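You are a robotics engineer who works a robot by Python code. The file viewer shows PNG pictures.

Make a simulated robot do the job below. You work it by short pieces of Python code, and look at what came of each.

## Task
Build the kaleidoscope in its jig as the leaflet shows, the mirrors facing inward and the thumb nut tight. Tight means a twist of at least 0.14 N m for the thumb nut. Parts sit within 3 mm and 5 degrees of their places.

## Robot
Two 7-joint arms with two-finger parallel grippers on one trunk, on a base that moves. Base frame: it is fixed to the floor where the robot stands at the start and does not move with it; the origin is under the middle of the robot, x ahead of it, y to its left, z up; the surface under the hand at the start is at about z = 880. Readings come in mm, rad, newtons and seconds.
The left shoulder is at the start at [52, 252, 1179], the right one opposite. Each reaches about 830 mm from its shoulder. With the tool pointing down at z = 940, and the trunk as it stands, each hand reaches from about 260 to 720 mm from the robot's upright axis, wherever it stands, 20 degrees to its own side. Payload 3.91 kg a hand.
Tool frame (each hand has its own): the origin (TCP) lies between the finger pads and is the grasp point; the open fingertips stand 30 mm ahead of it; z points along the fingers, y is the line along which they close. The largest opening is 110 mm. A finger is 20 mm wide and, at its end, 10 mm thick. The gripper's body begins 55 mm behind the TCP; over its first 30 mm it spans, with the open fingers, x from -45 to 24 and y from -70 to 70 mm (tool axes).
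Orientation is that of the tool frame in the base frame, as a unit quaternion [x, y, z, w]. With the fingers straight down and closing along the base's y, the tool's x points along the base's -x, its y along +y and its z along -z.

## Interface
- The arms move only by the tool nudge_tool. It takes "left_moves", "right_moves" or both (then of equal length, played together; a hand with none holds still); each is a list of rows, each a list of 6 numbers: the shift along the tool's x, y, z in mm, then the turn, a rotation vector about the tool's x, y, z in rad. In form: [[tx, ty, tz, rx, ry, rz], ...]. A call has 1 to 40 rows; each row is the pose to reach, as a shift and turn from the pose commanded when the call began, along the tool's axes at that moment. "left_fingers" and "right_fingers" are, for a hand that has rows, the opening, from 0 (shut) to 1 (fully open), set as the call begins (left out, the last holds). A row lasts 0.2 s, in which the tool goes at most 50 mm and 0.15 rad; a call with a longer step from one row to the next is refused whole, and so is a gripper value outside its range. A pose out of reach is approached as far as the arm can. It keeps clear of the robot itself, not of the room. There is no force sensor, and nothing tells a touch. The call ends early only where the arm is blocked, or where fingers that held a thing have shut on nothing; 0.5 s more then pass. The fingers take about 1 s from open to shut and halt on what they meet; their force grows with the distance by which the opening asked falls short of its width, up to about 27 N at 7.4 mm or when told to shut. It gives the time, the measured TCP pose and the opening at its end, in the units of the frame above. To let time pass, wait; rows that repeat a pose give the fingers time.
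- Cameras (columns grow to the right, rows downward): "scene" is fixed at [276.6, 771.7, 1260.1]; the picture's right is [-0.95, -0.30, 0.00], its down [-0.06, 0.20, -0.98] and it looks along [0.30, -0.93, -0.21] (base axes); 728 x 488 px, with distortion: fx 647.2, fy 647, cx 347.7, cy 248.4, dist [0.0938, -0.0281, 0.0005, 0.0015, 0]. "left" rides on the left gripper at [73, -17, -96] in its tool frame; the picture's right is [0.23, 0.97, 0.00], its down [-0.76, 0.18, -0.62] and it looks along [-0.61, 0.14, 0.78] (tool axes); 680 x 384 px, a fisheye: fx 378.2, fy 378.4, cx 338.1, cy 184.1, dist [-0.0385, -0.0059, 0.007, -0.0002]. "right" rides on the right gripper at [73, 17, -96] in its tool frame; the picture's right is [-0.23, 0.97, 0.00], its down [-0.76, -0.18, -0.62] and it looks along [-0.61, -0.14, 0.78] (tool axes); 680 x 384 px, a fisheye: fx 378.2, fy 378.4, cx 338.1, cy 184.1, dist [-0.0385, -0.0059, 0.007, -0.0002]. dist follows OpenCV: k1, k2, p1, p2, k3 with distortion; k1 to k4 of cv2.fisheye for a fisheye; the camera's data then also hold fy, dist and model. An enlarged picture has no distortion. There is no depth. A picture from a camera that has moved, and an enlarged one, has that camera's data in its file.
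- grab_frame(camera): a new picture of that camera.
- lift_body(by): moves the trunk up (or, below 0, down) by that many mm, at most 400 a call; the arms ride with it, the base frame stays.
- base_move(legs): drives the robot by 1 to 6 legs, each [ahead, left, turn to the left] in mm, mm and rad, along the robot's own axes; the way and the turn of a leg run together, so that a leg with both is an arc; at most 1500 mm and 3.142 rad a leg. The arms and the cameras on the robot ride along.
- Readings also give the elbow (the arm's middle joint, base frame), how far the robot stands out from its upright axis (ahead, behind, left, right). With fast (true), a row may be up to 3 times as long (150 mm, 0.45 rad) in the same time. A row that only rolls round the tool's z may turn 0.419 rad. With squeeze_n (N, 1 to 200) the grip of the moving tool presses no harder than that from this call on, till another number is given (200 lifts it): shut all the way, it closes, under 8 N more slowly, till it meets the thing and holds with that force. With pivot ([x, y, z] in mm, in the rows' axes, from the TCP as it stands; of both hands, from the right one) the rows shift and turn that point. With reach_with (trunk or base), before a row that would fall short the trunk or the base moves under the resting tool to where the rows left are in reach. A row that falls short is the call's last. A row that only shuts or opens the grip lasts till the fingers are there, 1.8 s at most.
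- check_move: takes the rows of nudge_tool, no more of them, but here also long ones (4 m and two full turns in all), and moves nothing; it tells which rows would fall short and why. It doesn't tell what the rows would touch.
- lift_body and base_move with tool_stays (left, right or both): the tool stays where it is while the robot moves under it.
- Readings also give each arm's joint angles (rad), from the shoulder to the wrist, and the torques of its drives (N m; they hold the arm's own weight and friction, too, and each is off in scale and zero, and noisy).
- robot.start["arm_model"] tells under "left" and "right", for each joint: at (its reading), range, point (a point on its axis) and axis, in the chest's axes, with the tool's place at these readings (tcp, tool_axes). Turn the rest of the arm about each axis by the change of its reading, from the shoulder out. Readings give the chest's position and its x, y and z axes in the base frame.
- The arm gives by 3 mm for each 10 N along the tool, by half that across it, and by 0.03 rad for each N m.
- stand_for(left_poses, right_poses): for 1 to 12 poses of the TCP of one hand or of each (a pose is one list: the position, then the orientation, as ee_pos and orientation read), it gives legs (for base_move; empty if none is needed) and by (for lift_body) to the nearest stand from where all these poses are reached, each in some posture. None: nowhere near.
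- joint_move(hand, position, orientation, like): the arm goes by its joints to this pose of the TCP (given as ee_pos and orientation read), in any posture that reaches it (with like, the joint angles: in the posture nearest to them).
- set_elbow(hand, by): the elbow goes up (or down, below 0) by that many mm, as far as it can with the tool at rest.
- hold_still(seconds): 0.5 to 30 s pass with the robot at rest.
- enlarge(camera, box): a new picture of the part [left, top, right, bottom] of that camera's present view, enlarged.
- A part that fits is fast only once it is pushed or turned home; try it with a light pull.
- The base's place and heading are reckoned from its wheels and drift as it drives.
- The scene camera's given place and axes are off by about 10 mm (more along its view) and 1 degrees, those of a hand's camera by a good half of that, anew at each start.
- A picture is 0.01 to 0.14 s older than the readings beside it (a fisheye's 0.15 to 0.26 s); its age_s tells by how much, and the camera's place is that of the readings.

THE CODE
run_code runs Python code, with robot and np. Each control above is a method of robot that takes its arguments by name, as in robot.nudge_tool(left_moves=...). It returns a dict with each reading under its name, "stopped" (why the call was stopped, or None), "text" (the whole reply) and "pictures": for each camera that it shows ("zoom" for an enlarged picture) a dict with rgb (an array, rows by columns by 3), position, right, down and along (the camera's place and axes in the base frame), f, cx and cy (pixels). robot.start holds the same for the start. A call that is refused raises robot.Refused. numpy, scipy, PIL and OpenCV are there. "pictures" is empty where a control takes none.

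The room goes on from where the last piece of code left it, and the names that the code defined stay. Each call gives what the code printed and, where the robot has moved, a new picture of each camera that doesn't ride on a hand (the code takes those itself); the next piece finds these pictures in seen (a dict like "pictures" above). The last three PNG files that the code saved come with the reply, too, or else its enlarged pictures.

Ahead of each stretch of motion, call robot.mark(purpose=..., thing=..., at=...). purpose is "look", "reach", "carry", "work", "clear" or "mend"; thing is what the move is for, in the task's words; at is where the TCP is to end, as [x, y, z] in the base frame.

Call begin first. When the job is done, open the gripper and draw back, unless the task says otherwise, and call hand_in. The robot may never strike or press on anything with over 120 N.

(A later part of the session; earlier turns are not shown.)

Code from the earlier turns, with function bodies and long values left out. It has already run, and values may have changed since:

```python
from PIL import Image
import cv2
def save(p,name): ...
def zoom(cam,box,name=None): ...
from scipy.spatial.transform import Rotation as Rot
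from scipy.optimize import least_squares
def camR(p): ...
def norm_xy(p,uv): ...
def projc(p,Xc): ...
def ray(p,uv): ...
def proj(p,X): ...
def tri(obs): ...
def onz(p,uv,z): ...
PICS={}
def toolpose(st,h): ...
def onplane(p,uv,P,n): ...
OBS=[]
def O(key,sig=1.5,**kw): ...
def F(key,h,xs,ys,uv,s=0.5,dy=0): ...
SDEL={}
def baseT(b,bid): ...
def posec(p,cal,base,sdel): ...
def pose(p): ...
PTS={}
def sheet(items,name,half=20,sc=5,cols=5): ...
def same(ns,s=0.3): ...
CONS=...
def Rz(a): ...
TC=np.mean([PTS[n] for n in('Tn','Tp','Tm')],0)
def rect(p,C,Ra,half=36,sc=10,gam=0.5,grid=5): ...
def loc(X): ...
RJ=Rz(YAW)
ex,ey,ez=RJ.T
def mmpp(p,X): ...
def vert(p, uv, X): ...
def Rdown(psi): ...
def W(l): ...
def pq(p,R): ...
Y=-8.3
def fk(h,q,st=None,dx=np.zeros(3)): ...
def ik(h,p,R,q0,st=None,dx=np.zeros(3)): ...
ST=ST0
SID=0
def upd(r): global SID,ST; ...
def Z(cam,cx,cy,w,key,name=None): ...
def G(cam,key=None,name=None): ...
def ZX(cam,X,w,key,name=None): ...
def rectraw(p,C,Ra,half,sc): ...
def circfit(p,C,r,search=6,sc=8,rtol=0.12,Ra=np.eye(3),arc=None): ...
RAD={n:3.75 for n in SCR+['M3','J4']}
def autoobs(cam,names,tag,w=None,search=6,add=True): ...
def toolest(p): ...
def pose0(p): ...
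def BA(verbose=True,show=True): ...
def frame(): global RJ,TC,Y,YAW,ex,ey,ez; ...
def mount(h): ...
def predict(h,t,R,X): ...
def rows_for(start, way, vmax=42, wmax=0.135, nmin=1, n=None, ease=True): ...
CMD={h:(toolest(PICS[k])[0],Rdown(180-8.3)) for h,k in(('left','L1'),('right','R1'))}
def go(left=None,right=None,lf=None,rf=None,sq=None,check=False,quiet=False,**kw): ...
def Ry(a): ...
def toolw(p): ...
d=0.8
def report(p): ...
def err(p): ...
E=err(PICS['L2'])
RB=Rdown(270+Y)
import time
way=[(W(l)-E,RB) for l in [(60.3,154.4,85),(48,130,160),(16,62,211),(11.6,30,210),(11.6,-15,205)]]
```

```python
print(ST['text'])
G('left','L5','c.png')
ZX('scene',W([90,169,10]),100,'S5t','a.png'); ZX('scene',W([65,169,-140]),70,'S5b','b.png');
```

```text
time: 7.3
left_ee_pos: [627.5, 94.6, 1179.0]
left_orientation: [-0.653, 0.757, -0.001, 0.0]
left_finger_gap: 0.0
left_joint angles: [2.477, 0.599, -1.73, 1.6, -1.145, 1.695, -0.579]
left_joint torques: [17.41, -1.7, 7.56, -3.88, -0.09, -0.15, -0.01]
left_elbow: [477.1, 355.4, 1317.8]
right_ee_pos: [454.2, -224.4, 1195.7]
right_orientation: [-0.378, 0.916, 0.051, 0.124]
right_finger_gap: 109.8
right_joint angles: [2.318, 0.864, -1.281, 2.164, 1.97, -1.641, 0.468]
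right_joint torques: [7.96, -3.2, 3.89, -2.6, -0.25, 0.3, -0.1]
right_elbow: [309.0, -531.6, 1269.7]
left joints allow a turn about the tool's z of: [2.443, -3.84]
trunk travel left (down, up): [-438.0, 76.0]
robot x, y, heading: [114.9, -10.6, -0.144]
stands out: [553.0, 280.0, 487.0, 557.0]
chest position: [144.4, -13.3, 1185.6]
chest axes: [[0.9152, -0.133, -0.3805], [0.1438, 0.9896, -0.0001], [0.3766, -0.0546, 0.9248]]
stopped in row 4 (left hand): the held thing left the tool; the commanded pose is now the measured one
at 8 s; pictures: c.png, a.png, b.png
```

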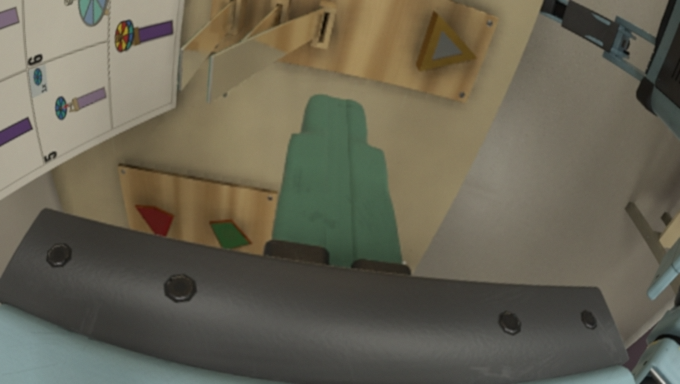

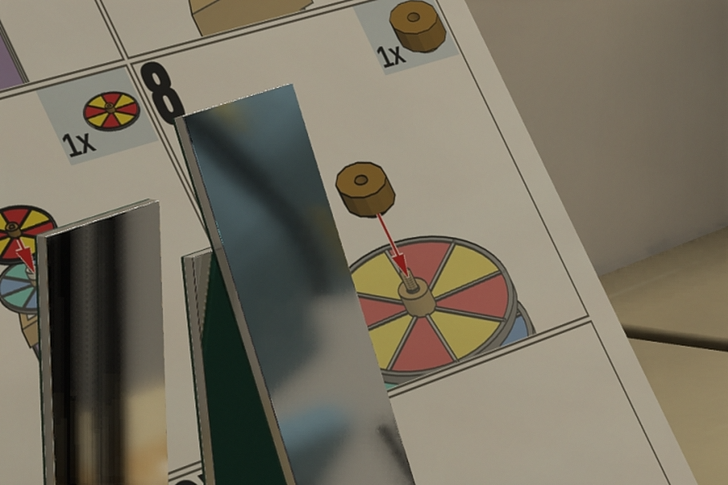

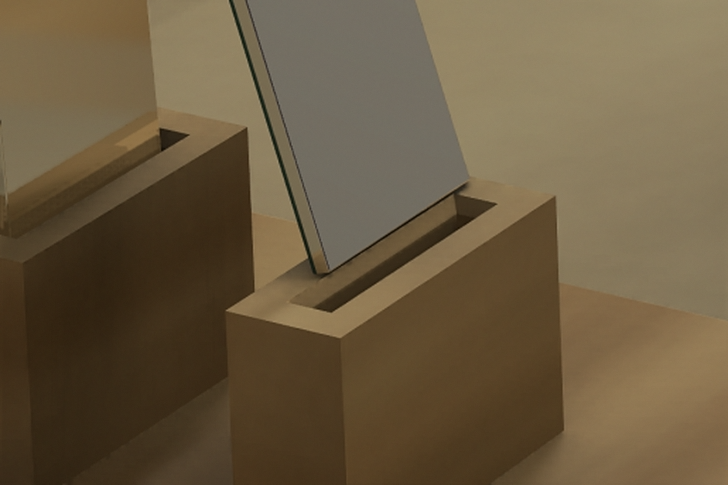

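```python
def pnp(p,obs,sp=0.7,sr=0.0016):
    # refine the reading of this view from known landmarks; obs: (key,X,uv)
    k=(p['sid'],p['cam'])
    def f(x):
        SDEL[k]=x
        return np.concatenate([(proj(PICS[kk],X)[0]-uv)/1.5 for kk,X,uv in obs]+[x/([sp]*3+[sr]*3)])
    s=least_squares(f,np.zeros(6),x_scale=[1,1,1,.002,.002,.002],loss='soft_l1',f_scale=2); SDEL[k]=s.x; print('pnp',s.x[:3],np.degrees(s.x[3:]),'res',s.fun[:-6])
it=autoobs('left',['M1','M2'],'L5')
ZX('left',W([115,169,25]),90,'Lm5','a.png'); ZX('left',W([62,169,-140]),60,'Lb5','b.png')
t,R=toolw(PICS['L5']); ZX('left',t+R@[10,0,20],113,'Lf5','c.png')
print('at grip',loc(onz(PICS['S4'],(273,254),PTS['b1'][2])), loc(onplane(PICS['S4'],(381,285),W([59.3,0,0]),ex)))
for k,ns in [('Lm5',['a2','b2','a3','b3']),('S5t',['b2','a3','b3'])]: print(k,{n:proj(PICS[k],PTS[n])[0].round().tolist() for n in ns})
```

```text
L5_M1 [-1.09  0.38] 3.71 0.29
L5_M2 [-1.02  0.48] 3.73 0.28
at grip [ 61.58 182.36   8.39] [ 59.3  157.68  -2.55]
Lm5 {'a2': [494.0, 166.0], 'b2': [484.0, 447.0], 'a3': [92.0, 80.0], 'b3': [113.0, 375.0]}
S5t {'b2': [213.0, 259.0], 'a3': [159.0, 201.0], 'b3': [47.0, 235.0]}
at 8 s; pictures: a.png, b.png, c.png
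```

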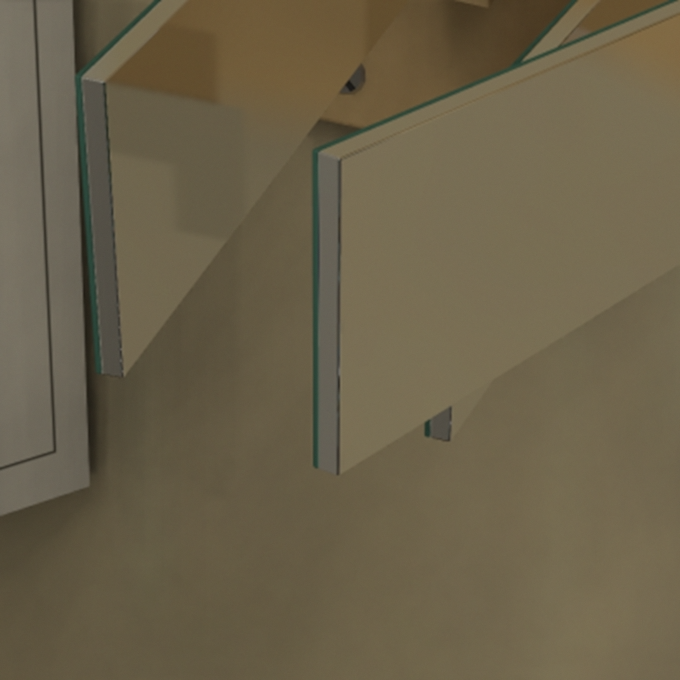

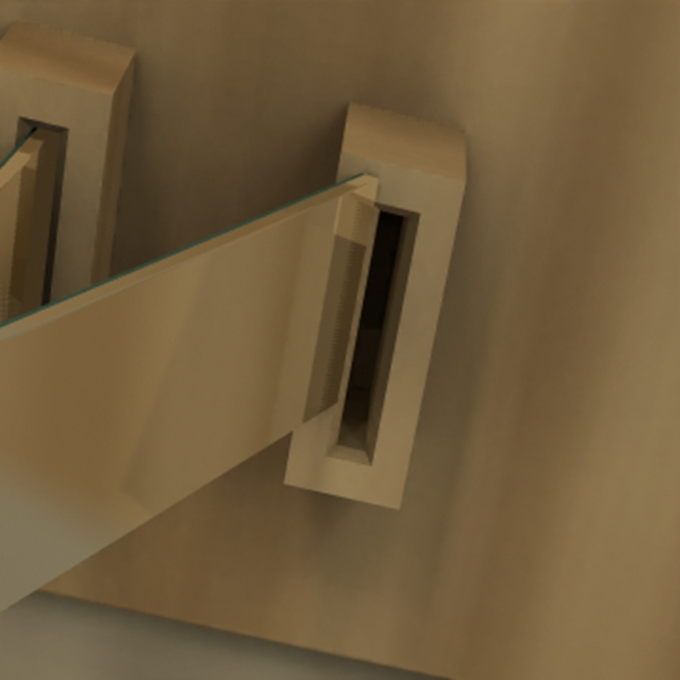

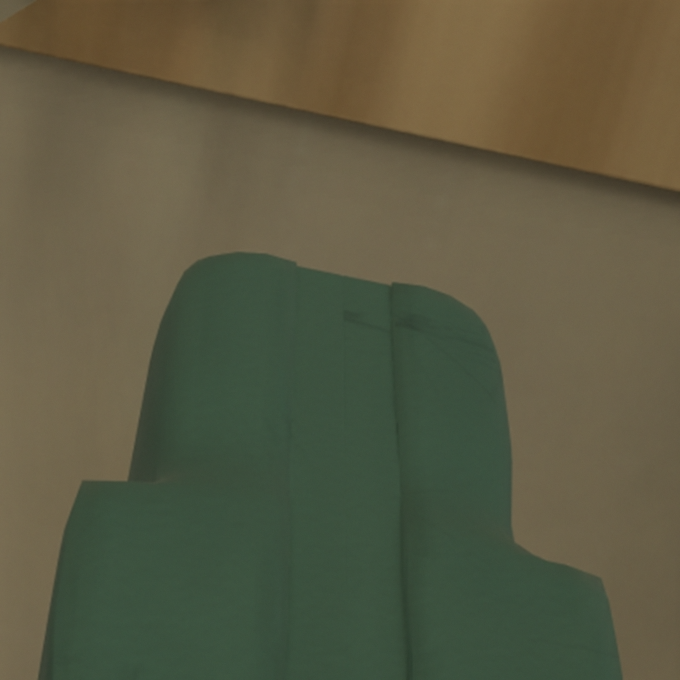

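```python
O('Lm5',a3=(106,83),b3=(124,377))
pnp(PICS['L5'],[(k,PTS[n],uv) for k,n,uv,s in OBS if PICS[k]['sid']==5 and PICS[k]['cam']=='left'])
A,e1=tri([(PICS['Lm5'],(341.5,159)),(PICS['S5t'],(293,84))]); B,e2=tri([(PICS['Lm5'],(339,474)),(PICS['S5t'],(185,117))])
C_,e3=tri([(PICS['Lb5'],(378,178)),(PICS['S5b'],(470,181))]); D_,e4=tri([(PICS['Lb5'],(346,400)),(PICS['S5b'],(330,270))])
for X,e in((A,e1),(B,e2),(C_,e3),(D_,e4)): print(loc(X),e)
print('len',np.linalg.norm(A-C_),np.linalg.norm(B-D_),'w',np.linalg.norm(A-B),np.linalg.norm(C_-D_))
print('b2 now',loc(tri([(PICS['Lm5'],(451,441)),(PICS['S5t'],(192,257))])[0]))
print('thick',np.linalg.norm(onz(PICS['Lm5'],(106,83),PTS['a3'][2])-onz(PICS['Lm5'],(77,76),PTS['a3'][2])))
t,R=toolw(PICS['L5']); print(loc(t))
print([((onplane(PICS['Lf5'],uv,t+R[:,0]*10,R[:,0])-t)@R)[1:].round(1).tolist() for uv in [(297,266),(391,286),(150,370),(508,420),(83,481),(602,578),(42,670),(621,670)]])
t,R=toolw(PICS['L2'])
print([((onplane(PICS['Lf2'],uv,t+R[:,0]*10,R[:,0])-t)@R)[1:].round(1).tolist() for uv in [(129,192),(176,202),(181,247),(3,250),(532,276),(577,282),(678,365)]])
t,R=toolw(PICS['L4']); print('mirror corner in tool at grip',(PTS['a1']-t)@R)
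```

```text
pnp [ 0.78 -0.19  0.25] [-0.03 -0.05  0.02] res [-0.13  0.12  0.23 -0.27 -0.43  0.1   0.21 -0.03]
[117.8  149.53  29.59] [0.45 0.45]
[117.73 177.21  29.76] [0.14 0.14]
[  62.77  150.6  -139.02] [0.09 0.09]
[  62.05  178.14 -138.56] [0.52 0.52]
len 177.36516453566202 177.29743304812555 w 27.683913668553235 27.554689783376123
b2 now [112.85 183.25   8.29]
thick 2.4238220201423757
[ 55.18 142.03 121.09]
[[-2.8, 30.0], [3.1, 29.9], [-10.8, 13.6], [9.6, 15.9], [-13.4, 1.1], [13.7, 1.2], [-13.7, -15.0], [13.9, -6.8]]
[[-16.0, 29.8], [-12.7, 29.8], [-11.9, 23.2], [-22.9, 17.9], [12.9, 29.7], [16.3, 30.2], [22.5, 20.7]]
mirror corner in tool at grip [-0.84 -3.11 20.65]
at 8 s; pictures: none, as the robot has not moved
```

```python
CMD['left']=(toolw(PICS['L5'])[0],RB)
u=((A+B)-(C_+D_)); u/=np.linalg.norm(u); w_=(B-A)+(D_-C_); w_-=u*(w_@u); w_/=np.linalg.norm(w_); nb=np.cross(w_,u)
TOP=(A+B)/2+1.2*nb
RG=np.array([-w_,np.cross(-u,-w_),-u]).T; print(nb@RJ,(RJ.T@RG))
robot.mark(purpose='mend',thing='first mirror',at=(TOP+12.5*u).round().tolist())
go(left=[(TOP+62*u,RG),(TOP+37*u,RG)],lf=15,vmax=25)
time.sleep(0.5)
G('left','L6'); ZX('left',TOP+5*u,113,'Lf6','a.png'); ZX('scene',TOP,100,'S6','b.png'); ZX('left',W([143,169,8]),113,'Lm6','c.png')
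print(proj(PICS['Lf6'],[A,B]),proj(PICS['Lm6'],[PTS['a3'],PTS['b3']]),PICS['Lf6']['age_s'])
```

```text
[ 0.95  0.02 -0.31] [[ 0.01 -0.95 -0.31]
 [-1.   -0.02  0.01]
 [-0.01  0.31 -0.95]]
6 left t 9.3 loc [129.97 163.78  65.58] read-cmd [-0.48  0.6   1.12] [ 0.06  0.06 -0.13] gap 15.1 
   q [2.299, 0.349, -1.862, 0.96, -1.04, 1.885, -0.953] tau [22.08, 0.19, 6.48, -3.07, 0.1, 0.09, 0.05] chest [145.3, -13.4, 1188.3]
[[411.07 129.49]
 [318.41 496.25]] [[380.38 203.67]
 [346.73 530.84]] 0.234
at 9 s; pictures: scene, a.png, b.png, c.png
```

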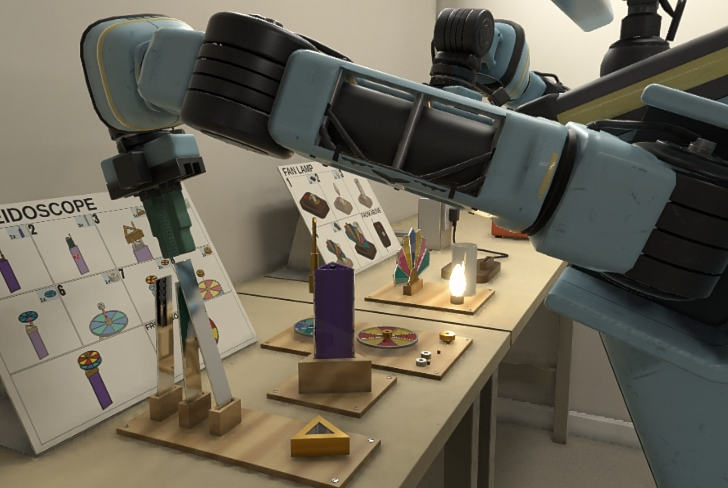

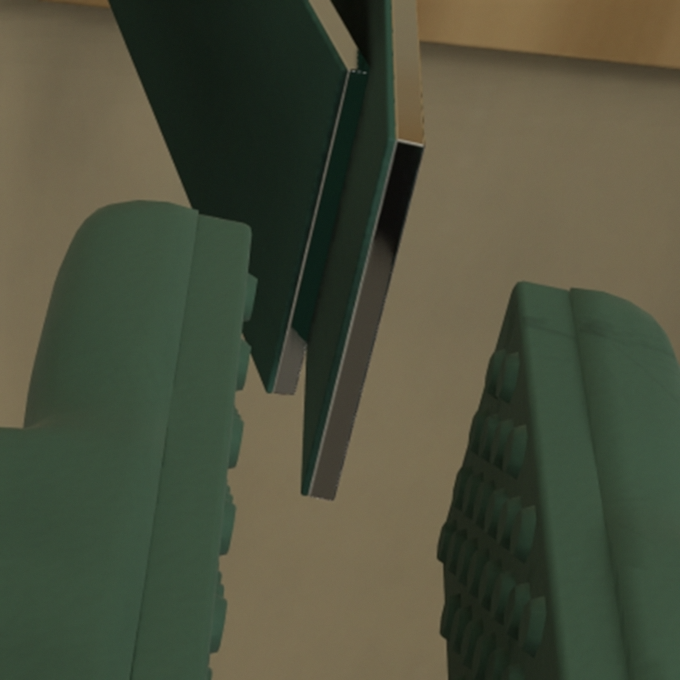

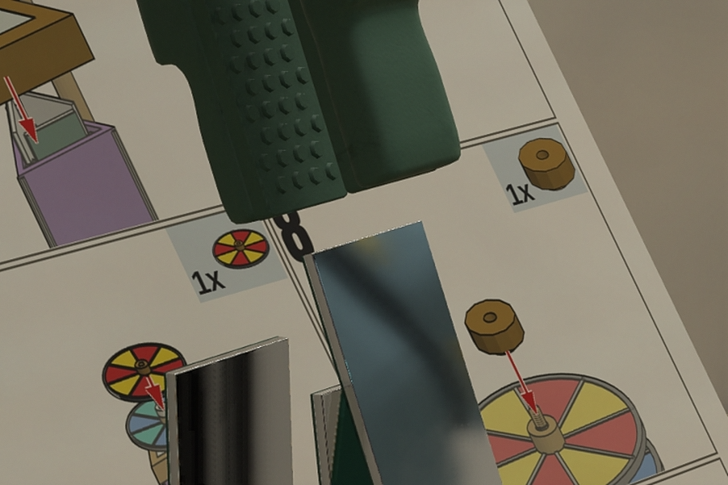

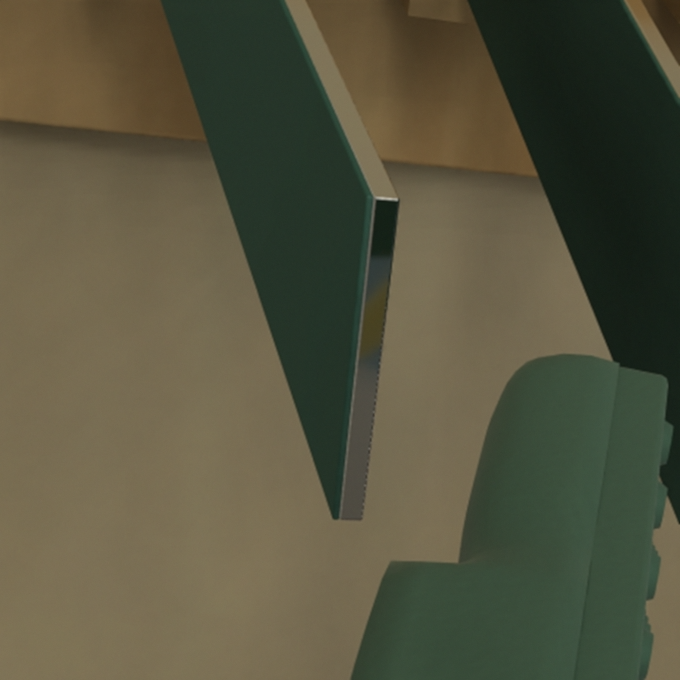

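```python
O('Lm6',a3=(400,201),b3=(362,520))
it=autoobs('left',['M2'],'L6')
pnp(PICS['L6'],[(k,PTS[n],uv) for k,n,uv,s in OBS if PICS[k]['sid']==6 and PICS[k]['cam']=='left']+[('Lf6',A,(424.5,147)),('Lf6',B,(335,501))])
t,R=toolw(PICS['L6']); report(PICS['L6'])
A2=tri([(PICS['Lf6'],(424.5,147)),(PICS['S6'],(421,221))]);B2=tri([(PICS['Lf6'],(335,501)),(PICS['S6'],(314,254))])
print((A2[0]-t)@R,A2[1],(B2[0]-t)@R,B2[1],(TOP-t)@R)
top_t=((A2[0]+B2[0])/2-t)@R+[0,-1.2,0]; print(top_t)
assert np.abs(top_t-[0,0,37]).max()<3
tgt=CMD['left'][0]+RG@(top_t-[0,0,12.5])
go(left=[(tgt,RG)],nmin=4)
go(left=[CMD['left']],lf=0,sq=10,nmin=3)
time.sleep(0.5)
G('left','L8'); ZX('left',TOP-5*u,113,'Lf8','a.png'); ZX('scene',TOP,100,'S8','b.png'); ZX('scene',W([65,169,-140]),70,'S8b','c.png');
```

```text
L6_M2 [ 2.04 -0.28] 3.71 0.3
pnp [ 2.19 -1.23  0.62] [0.17 0.25 0.16] res [-1.11  5.37  0.08  7.96  1.85  0.54  1.61 -7.51 -1.77 -2.71]
left seen [131.8  163.36  66.19] seen-cmd [1.35 0.18 1.74] [ 0.11  0.3  -0.06]
[13.5   1.84 38.59] [0.04 0.04] [-13.81   1.74  38.92] [0.08 0.08] [ 0.27  0.54 39.08]
[-0.15  0.59 38.75]
7 left t 10.6 loc [121.13 162.7   41.08] read-cmd [-0.56 -0.78  1.38] [ 0.07 -0.1  -0.14] gap 15.1 
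   q [2.272, 0.394, -1.864, 1.068, -1.052, 1.826, -0.904] tau [22.52, 0.13, 6.71, -3.19, 0.24, 0.08, 0.06] chest [145.3, -13.9, 1188.3]
8 left t 12.1 loc [121.13 162.7   41.18] read-cmd [-0.56 -0.78  1.48] [-0.08 -0.13 -0.02] gap 1.7 
   q [2.272, 0.396, -1.864, 1.068, -1.054, 1.824, -0.904] tau [22.06, -0.25, 6.8, -2.88, 0.19, 0.17, 0.02] chest [145.3, -13.8, 1188.3]
at 12 s; pictures: scene, a.png, b.png, c.png
```

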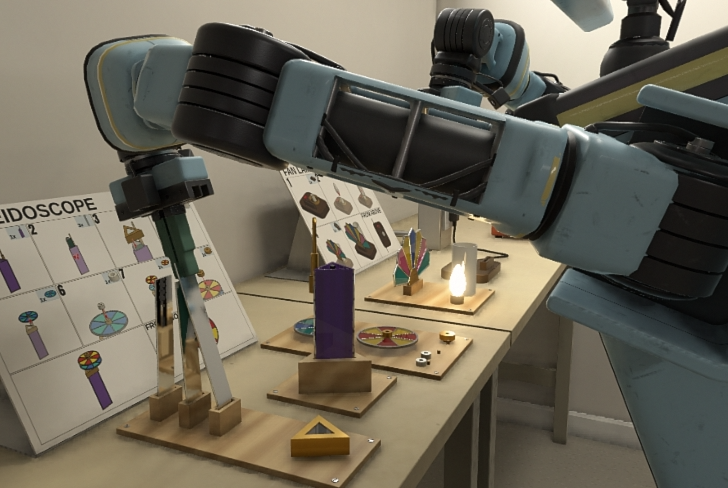

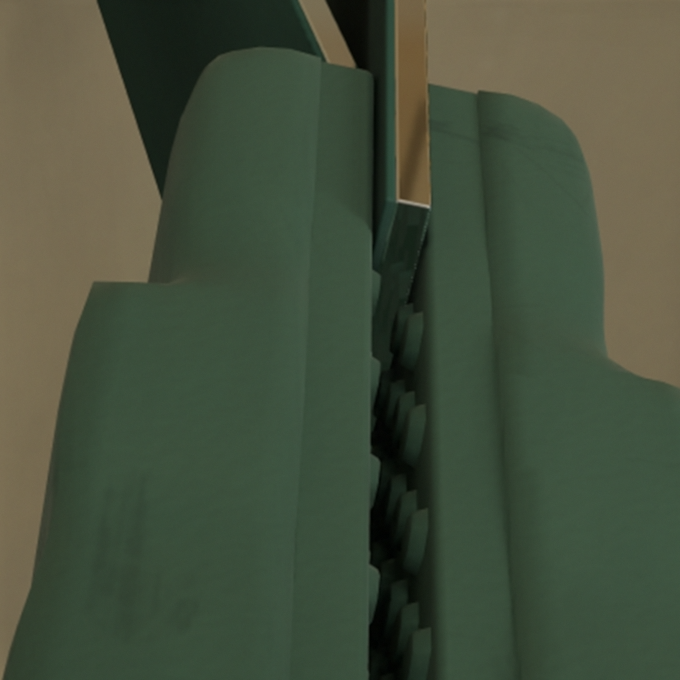

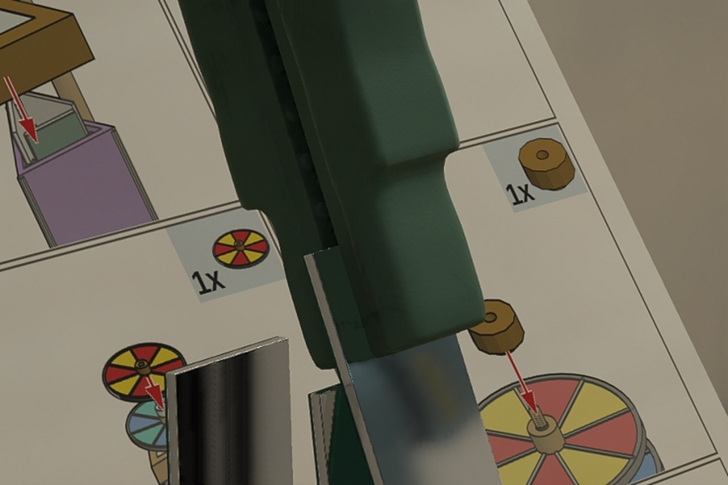

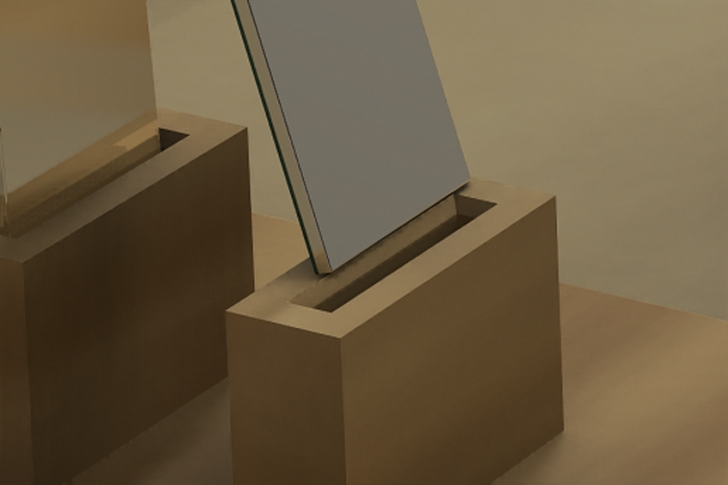

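```python
go(left=[(CMD['left'][0]+[0,0,8],RG)],nmin=3)
time.sleep(0.5)
G('left','L9'); ZX('left',TOP-5*u+[0,0,8],113,'Lf9','a.png'); ZX('scene',TOP,100,'S9','b.png'); ZX('scene',W([65,169,-140]),70,'S9b','c.png');
```

```text
9 left t 13.1 loc [121.16 163.21  48.48] read-cmd [-0.53 -0.27  0.78] [-0.08 -0.13 -0.02] gap 1.7 
   q [2.283, 0.393, -1.857, 1.059, -1.049, 1.84, -0.904] tau [22.38, -1.01, 6.49, -3.44, 0.25, 0.24, 0.02] chest [145.3, -13.8, 1188.3]
at 13 s; pictures: scene, a.png, b.png, c.png
```

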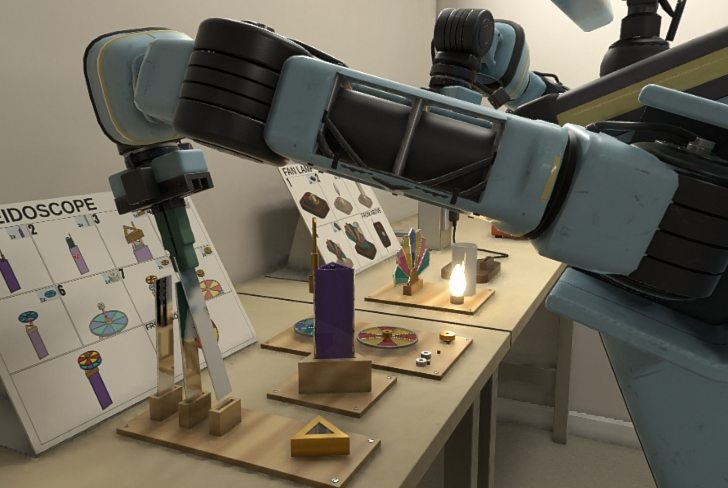

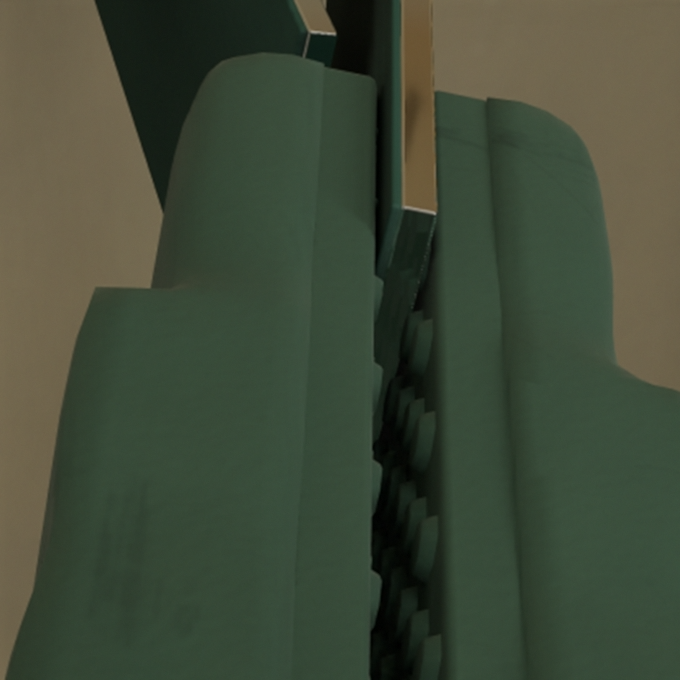

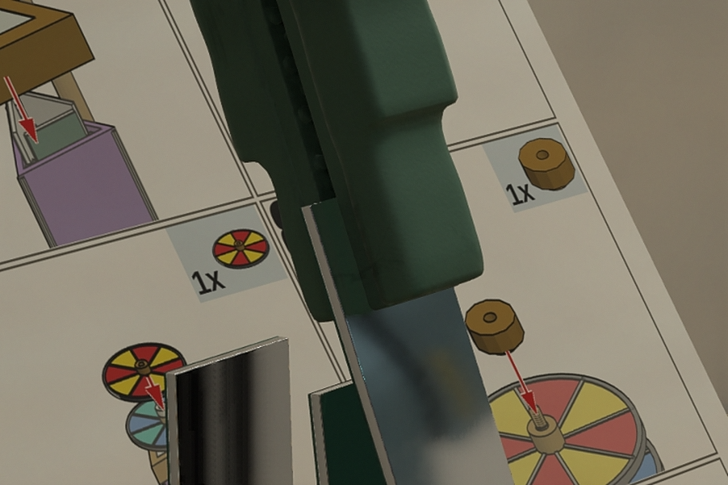

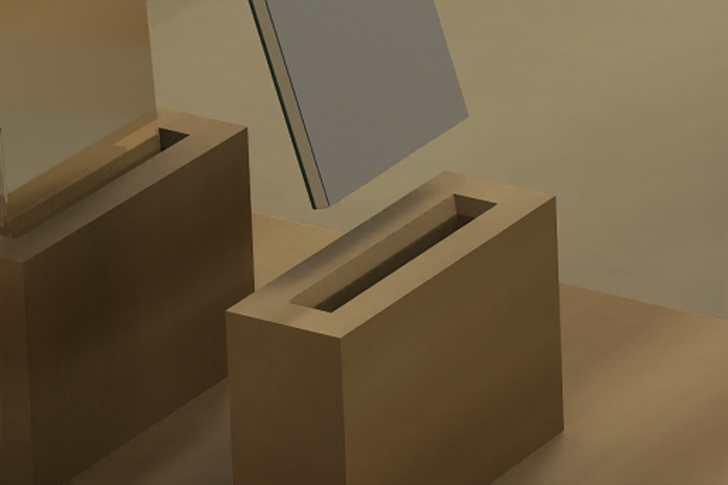

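```python
LB=189.8
def slot(a): a=np.radians(a); return np.array([np.cos(a),np.sin(a),0])*11.63
def mp(b,rot,off=(0,0,0)):
    R=Rdown(270+Y+rot); return W(b)-R@(np.array([0,0,LB])+off)-E,R
robot.mark(purpose='carry',thing='first mirror',at=W(slot(120)+[0,0,31]).round().tolist())
way=[mp((45,150,-80),20),mp((10,95,0),75),mp((-10,35,12),108),mp(slot(120)+[0,0,4],120)]
go(left=way,vmax=25,wmax=0.11,check=True)
r=go(left=way,vmax=25,wmax=0.11)
time.sleep(0.5)
def look3(X,wl=70,ws=60,wr=70):
    s=str(SID); G('left','L'+s); G('right','R'+s)
    ZX('left',X,wl,'Lt'+s,'a.png'); ZX('scene',X,ws,'S'+s,'b.png'); ZX('right',X,wr,'Rt'+s,'c.png')
look3(W([0,0,4]),80,60,70)
```

```text
21 every row is in reach
10 left t 17.8 loc [ -7.09   8.51 193.28] read-cmd [-1.8  -1.35  0.78] [ 0.11  0.04 -0.15] gap 1.7 
   q [2.74, 0.274, -1.817, 1.501, -0.831, 1.63, 1.674] tau [16.14, 2.38, 6.18, -5.19, -0.08, -0.15, 0.01] chest [144.3, -12.3, 1185.4]
at 18 s; pictures: scene, a.png, b.png, c.png
```

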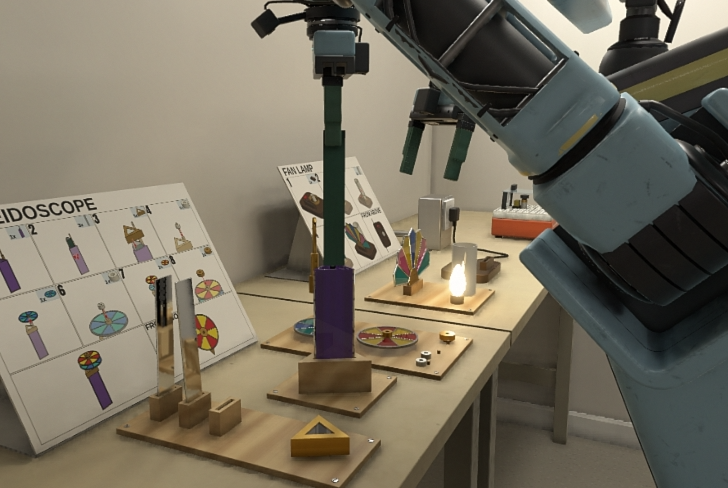

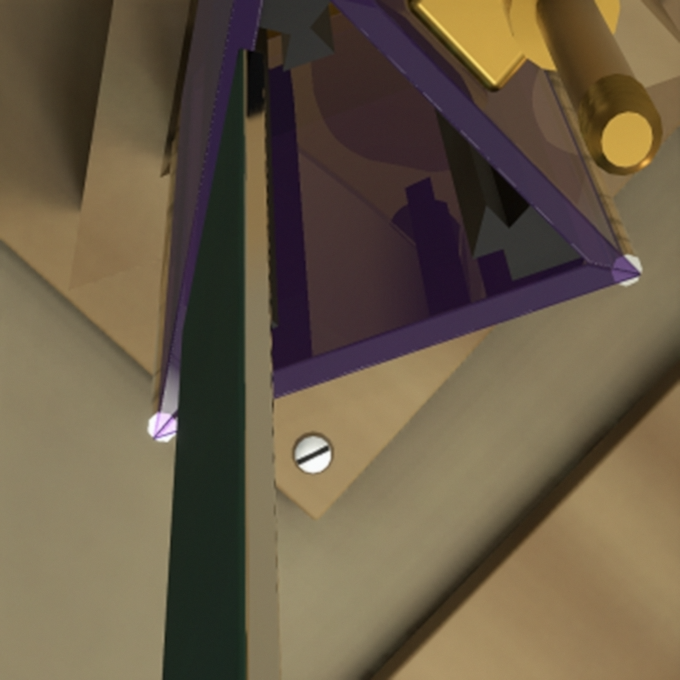

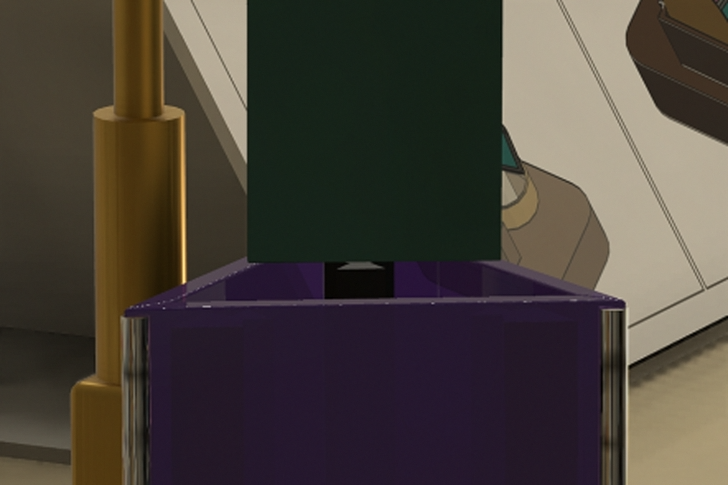

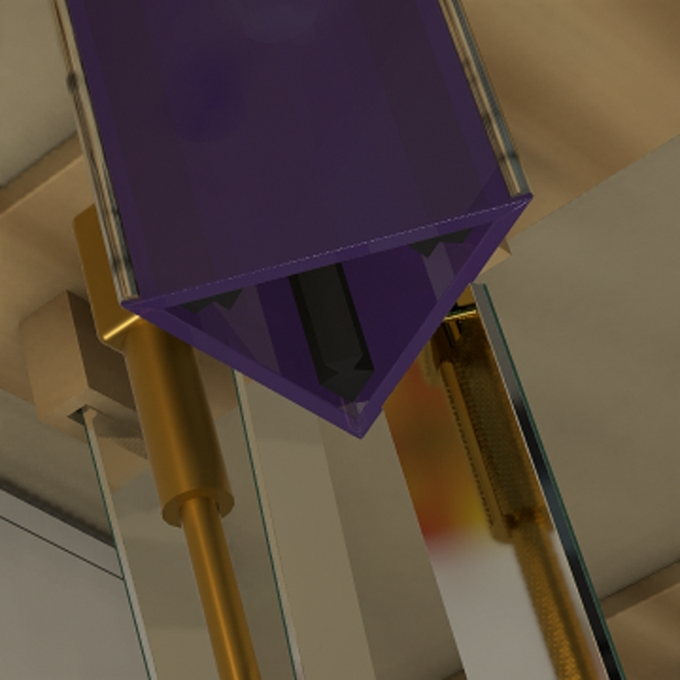

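```python
RAD['Pt']=1.9
X,r_,s,uv=circfit(PICS['Lt10'],onz(PICS['Lt10'],(627,139),PTS['Pt'][2]),1.9,1,sc=16); print(r_,uv)
X,r_,s,uv2=circfit(PICS['Lt10'],onz(PICS['Lt10'],(313,453),PTS['J1'][2]),3.6,1); print(r_,uv2)
OBS=[o for o in OBS if not(o[0]=='Lt1' and o[1]=='Pt') and o[0] not in('Lm6','Lm5')]
O('Lt10',Pt=uv,J1=uv2); O('Lt10',sig=2,Tn=(155.5,440),Tm=(642,271))
O('Rt10',sig=2,Tn=(534,198),Tp=(360,440),Tm=(119,305),Ps=(197.5,506))
O('S10',sig=2,Tn=(630,302),Tp=(121,312),Ps=(139,113))
it=autoobs('left',['W2','sp1','sp2','nut','M1','red'],'L10')+autoobs('right',['J1','J2','W3','W4','blue'],'R10')
it+=[(k,n,uv,None) for k,n,uv,s in OBS if k in('Lt10','Rt10','S10')]
sheet(it,'a.png',half=30,sc=3,cols=7)
BA(show=False); frame()
for n in 'Tn Tp Tm Ps Pt'.split(): print(n,loc(PTS[n]))
report(PICS['L10'])
def sl(X,a): return loc(X)@Rz(np.radians(a))
for ob in ([('S10',(247,262)),('Lt10',(243,50))],[('S10',(501,259)),('Rt10',(486,285))],[('Lt10',(264,54)),('Rt10',(386,403))]):
    X,e=tri([(PICS[k],uv) for k,uv in ob]); print(sl(X,120),e)
sheet([(k,'',np.array(uv,float),None) for k,uv in [('S10',(247,262)),('Lt10',(243,50)),('S10',(501,259)),('Rt10',(486,285)),('Lt10',(264,54)),('Rt10',(386,403))]],'b.png',cols=3,sc=6)
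```

```text
2.0288075105450645 [626.34 139.15]
3.21921742486165 [312.71 454.22]
L10_W2 [ 1.62 -2.86] 3.39 0.27
L10_sp1 [ 1.21 -3.78] 3.23 0.66
L10_sp2 [ 0.8  -3.79] 3.26 0.64
L10_nut [ 2.32 -4.05] 3.11 0.75
M1 out
L10_red [ 1.56 -3.03] 3.3 0.65
R10_J1 [-0.99  1.4 ] 3.7 0.41
R10_J2 [-0.94  1.69] 3.12 0.38
R10_W3 [-0.42  1.75] 3.76 0.3
R10_W4 [-0.09  1.37] 3.77 0.33
R10_blue [-0.4   1.69] 3.41 0.48
rms 0.5538226286226566
 big S2 left [2.47 0.43]
scene [-0.6   1.23  1.9 ] [0.52 0.26 0.09]
left [2.44 2.06 7.49] [-0.33 -0.19  0.65]
right [-4.87  1.69 -2.39] [-0.22 -0.15  0.5 ]
base 0 [ 1.77 -0.97] 0.08383046934265558
(0, 'left') [ 0.43  0.02 -0.87] [0.01 0.03 0.03]
(0, 'right') [-0.32 -0.07 -0.41] [0.01 0.03 0.01]
(1, 'left') [-1.54  0.15  0.49] [-0.07 -0.02  0.09]
(1, 'right') [0.11 0.11 0.62] [-0.   -0.07 -0.  ]
(2, 'left') [0.21 0.04 0.58] [ 0.03  0.1  -0.04]
(2, 'right') [ 0.38 -0.18 -0.26] [-0.03  0.01  0.  ]
(5, 'left') [ 0.33 -0.23 -0.2 ] [-0.03 -0.05  0.01]
(6, 'left') [-0.68 -0.16  0.45] [0.01 0.11 0.04]
(10, 'left') [0.06 1.34 0.07] [ 0.1   0.03 -0.28]
(10, 'right') [ 0.52 -0.72 -0.5 ] [-0.03  0.   -0.08]

TC [ 553.03  -39.   1056.88] yaw -8.321647575208264
Tn [-32.18  -0.27   0.17]
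Tp [16.08 27.72 -0.03]
Tm [ 16.1  -27.45  -0.14]
Ps [28.84 -0.01 15.68]
Pt [28.65  0.13 65.21]
left seen [ -7.07  11.01 192.6 ] seen-cmd [-1.83  1.09  0.07] [ 0.17  0.11 -0.42]
[ 14.52 -13.47   5.04] [0.44 0.44]
[14.53 14.23  4.63] [0.23 0.23]
[ 12.38 -12.97   4.33] [0.01 0.01]
at 18 s; pictures: a.png, b.png
```

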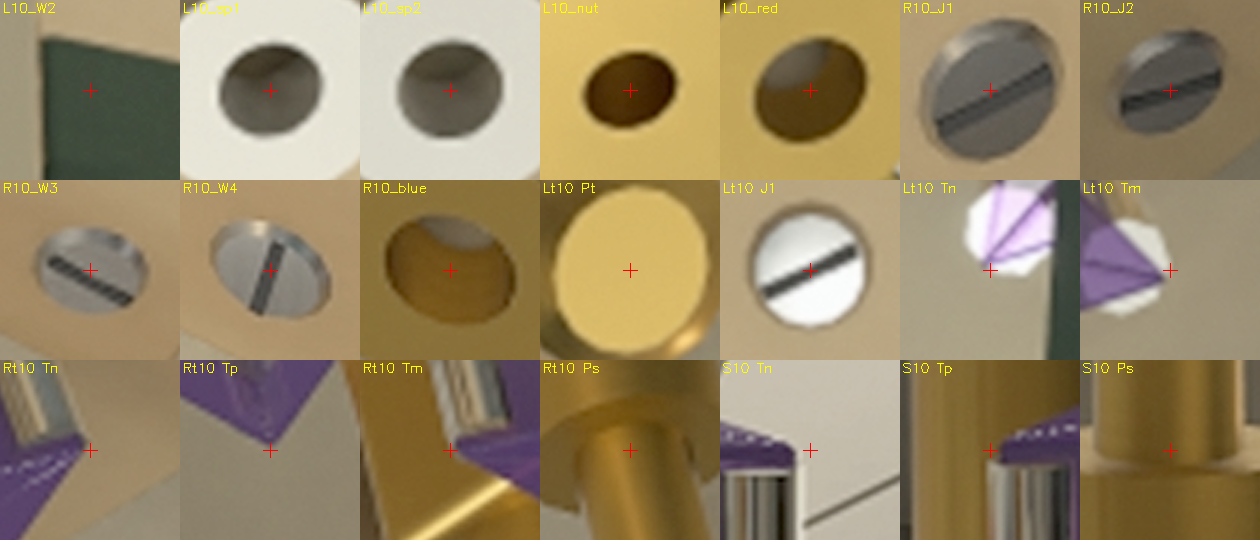

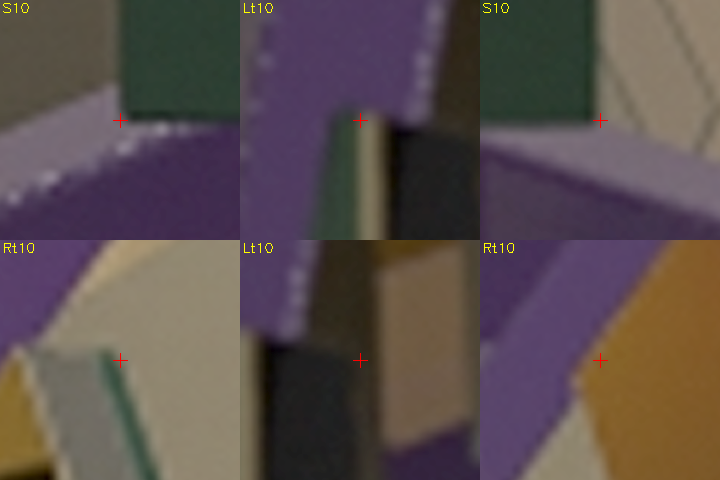

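```python
OBS=[o for o in OBS if o[0] not in('L10_W2',) and not(o[0] in('Lt10','Rt10','S10','ZS1') and o[1] in('Tn','Tp','Tm'))]
O('Lt10',sig=1.5,Tn=(155,438),Tm=(640,273.5)); O('Rt10',sig=2,Tn=(533,195),Tp=(360,439),Tm=(119.5,305)); O('S10',sig=3,Tn=(627,301),Tp=(122,310))
OBS=[(k,n,uv,4 if k in('Rt2',) else s) for k,n,uv,s in OBS]
def equi(P):
    d=[np.linalg.norm(P[a]-P[b]) for a,b in(('Tn','Tp'),('Tp','Tm'),('Tm','Tn'))]; return np.r_[(np.array(d)-np.mean(d))/0.05,(P['Ps']-P['Pt'])[:2]/0.15]
CONS+= [equi,same(['Tn','Tp','Tm'],0.05)]
BA(show=False); frame()
for n in 'Tn Tp Tm Ps Pt'.split(): print(n,loc(PTS[n]))
report(PICS['L10'])
MW,MT,ML=13.8,1.2,177.3
def mpts(x,a,pts):
    Ra=RJ@Rz(np.radians(a)); return TC+(x[:3]+np.atleast_2d(pts)@Rz(np.radians(x[3])).T)@Ra.T
def fitm(a,obs):
    def f(x): return np.concatenate([(proj(PICS[k],mpts(x,a,[sx*MT,sy*MW,0]))[0]-uv) for k,sx,sy,uv in obs]+[x[3:]/1.0])
    s=least_squares(f,[11.6,0,4,0]); print('foot (out, side, up, yaw)',s.x,'res',s.fun); return s.x
def overlay(key,polys,Xc,half=170,sc=2):
    p=PICS[key]; uv=proj(p,Xc)[0]; M=np.array([[sc,0,-(uv[0]-half)*sc],[0,sc,-(uv[1]-half)*sc]],float)
    t=cv2.warpAffine(p['rgb'],M,(2*half*sc,2*half*sc),flags=cv2.INTER_CUBIC); t=(255*(t/255.)**0.6).astype(np.uint8)
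    for X,col in polys:
        for A_,B_ in zip(X[:-1],X[1:]):
            n=max(2,int(np.linalg.norm(A_-B_)/1.0)+1)
            for q in (proj(p,np.linspace(A_,B_,n))-uv+half)*sc: cv2.circle(t,(int(round(q[0])),int(round(q[1]))),1,col,-1)
    return t
def tubepolys():
    out=[]
    for r in(31.9,26.5): out.append((np.array([W([r*np.cos(a),r*np.sin(a),0]) for a in np.radians([60,180,300,60])]),(255,255,0)))
    for a in(0,120,240):
        for s in(1,-1): out.append((mpts(np.zeros(4),a,[[13.25,s*14.3,-3],[10,s*14.3,-3],[10,s*11,-3]]),(0,255,255)))
    return out
def showm(x,a,keys,name='a.png'):
    pl=tubepolys()+[(mpts(x,a,[[MT,MW,0],[MT,-MW,0],[-MT,-MW,0],[-MT,MW,0],[MT,MW,0]]),(255,0,0))]+[(mpts(x,a,[[i*MT,j*MW,0],[i*MT,j*MW,25]]),(255,0,0)) for i in(1,-1) for j in(1,-1)]
    Image.fromarray(np.hstack([overlay(k,pl,mpts(x,a,[0,0,0])[0]) for k in keys])).save(name)
x=fitm(120,[('S10',1,-1,(247,262)),('S10',1,1,(500.3,260)),('Lt10',1,-1,(239.5,48)),('Rt10',1,1,(484,283)),('Rt10',-1,1,(469,283)),('Rt10',-1,-1,(381.5,406))])
showm(x,120,['Lt10','Rt10','S10'])
```

```text
rms 0.5378521700131165
 big S2 left [2.38 0.44]
scene [-0.93  2.09  1.59] [0.57 0.29 0.1 ]
left [2.45 2.14 7.48] [-0.3  -0.2   0.68]
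right [-4.85  1.82 -2.3 ] [-0.18 -0.15  0.5 ]
base 0 [ 1.62 -1.05] 0.08983652448539617
(0, 'left') [ 0.43  0.   -0.79] [0.01 0.03 0.05]
(0, 'right') [-0.34 -0.06 -0.43] [-0.    0.01  0.  ]
(1, 'left') [-1.55  0.17  0.4 ] [-0.07 -0.02  0.1 ]
(1, 'right') [0.12 0.09 0.62] [-0.01 -0.07 -0.  ]
(2, 'left') [0.12 0.   0.34] [ 0.03  0.1  -0.05]
(2, 'right') [ 0.34 -0.12 -0.31] [-0.03  0.01  0.01]
(5, 'left') [ 0.32 -0.21 -0.23] [-0.03 -0.05  0.01]
(6, 'left') [-0.64 -0.15  0.43] [0.01 0.1  0.04]
(10, 'left') [0.08 1.16 0.3 ] [ 0.1   0.01 -0.38]
(10, 'right') [ 0.64 -0.69 -0.35] [-0.03  0.02 -0.07]

TC [ 552.87  -39.05 1056.79] yaw -8.300826530704219
Tn [-31.88  -0.12   0.  ]
Tp [15.85 27.66  0.  ]
Tm [ 16.03 -27.54  -0.  ]
Ps [28.83 -0.03 15.67]
Pt [28.83 -0.05 65.1 ]
left seen [ -6.92  11.02 192.91] seen-cmd [-1.84  1.01  0.28] [ 0.17  0.09 -0.53]
foot (out, side, up, yaw) [13.28  0.33  4.55  0.13] res [ 3.65  2.53  0.88 -0.01  2.35 -1.88  0.52  2.8  -0.8   1.77  1.81 -0.35  0.13]
at 18 s; pictures: none, as the robot has not moved
```

View /workdir/runs/start0/a.png

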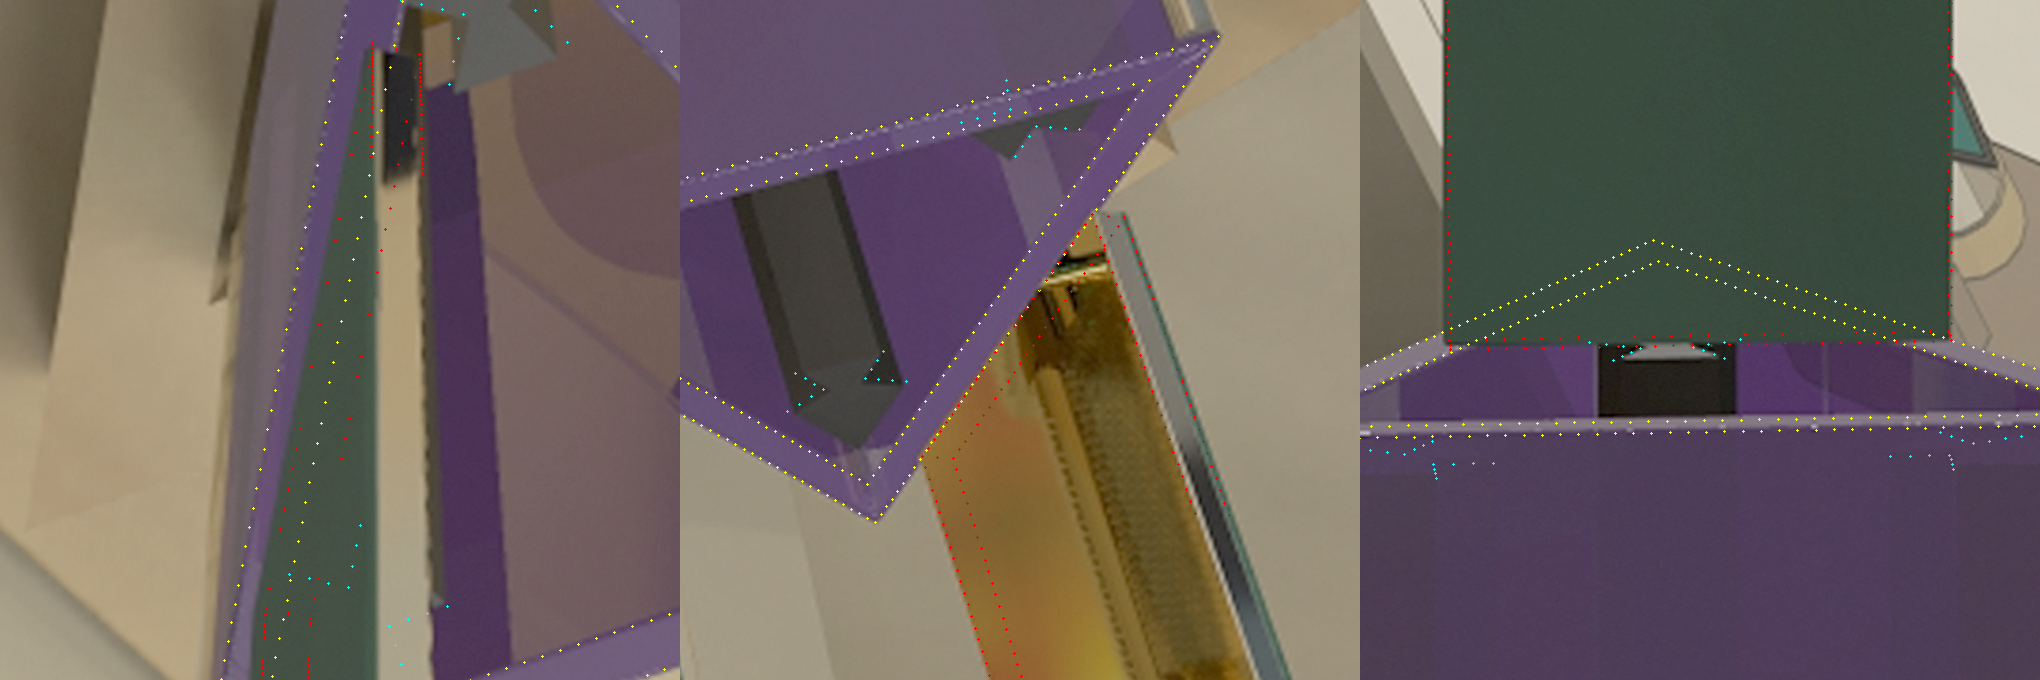

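```python
def shift(h,d,a=0): return (CMD[h][0]+RJ@Rz(np.radians(a))@np.array(d,float),CMD[h][1])
go(left=[shift('left',[-1.65,-0.2,-2.5],120),shift('left',[-1.65,-0.2,-6],120)],nmin=3)
time.sleep(0.5)
look3(W(slot(120)*0.5),80,60,70)
def carry(h,s0):
    # the resting hand has not moved: start from its last solved place
    p=PICS[h[0].upper()+str(SID)]; c0,R0_=pose(PICS[h[0].upper()+str(s0)]); SDEL.pop((SID,h),None); c,R=pose(p)
    SDEL[(SID,h)]=np.r_[c0-c,Rot.from_matrix(R0_@R.T).as_rotvec()]
def relock(h,names,search=4):
    s=h[0].upper()+str(SID); it=autoobs(h,names,s,add=False,search=search)
    pnp(PICS[s],[(k,PTS[k.split('_')[1]],uv) for k,_,uv,_ in it])
carry('right',10)
relock('left',['J1','sp1','sp2','nut','red']); report(PICS['L11'])
showm(np.array([11.63,0,-1.5,0]),120,['Lt11','Rt11','S11'],'d.png')
```

```text
11 left t 18.9 loc [ -5.8   10.22 187.41] read-cmd [-1.71  1.55  0.78] [ 0.11  0.04 -0.26] gap 1.7 
   q [2.73, 0.272, -1.82, 1.51, -0.838, 1.618, 1.677] tau [16.03, 2.53, 6.11, -5.47, -0.04, -0.1, 0.0] chest [144.2, -12.3, 1185.4]
L11_J1 [-1.31  1.61] 3.19 0.46
L11_sp1 [-1.98  1.58] 3.26 0.65
L11_sp2 [-1.73  1.66] 3.27 0.64
L11_nut [-2.73  1.45] 3.12 0.74
L11_red [-2.27  0.89] 3.32 0.64
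pnp [ 0.46 -0.71 -0.33] [-0.03 -0.06  0.28] res [ 0.11  0.96  0.12  0.12  0.1   0.49  0.44 -0.82 -0.27 -1.03]
left seen [ -4.86   9.45 186.52] seen-cmd [-0.77  0.78 -0.1 ] [ 0.05 -0.02 -0.04]
at 19 s; pictures: scene, a.png, b.png, c.png
```

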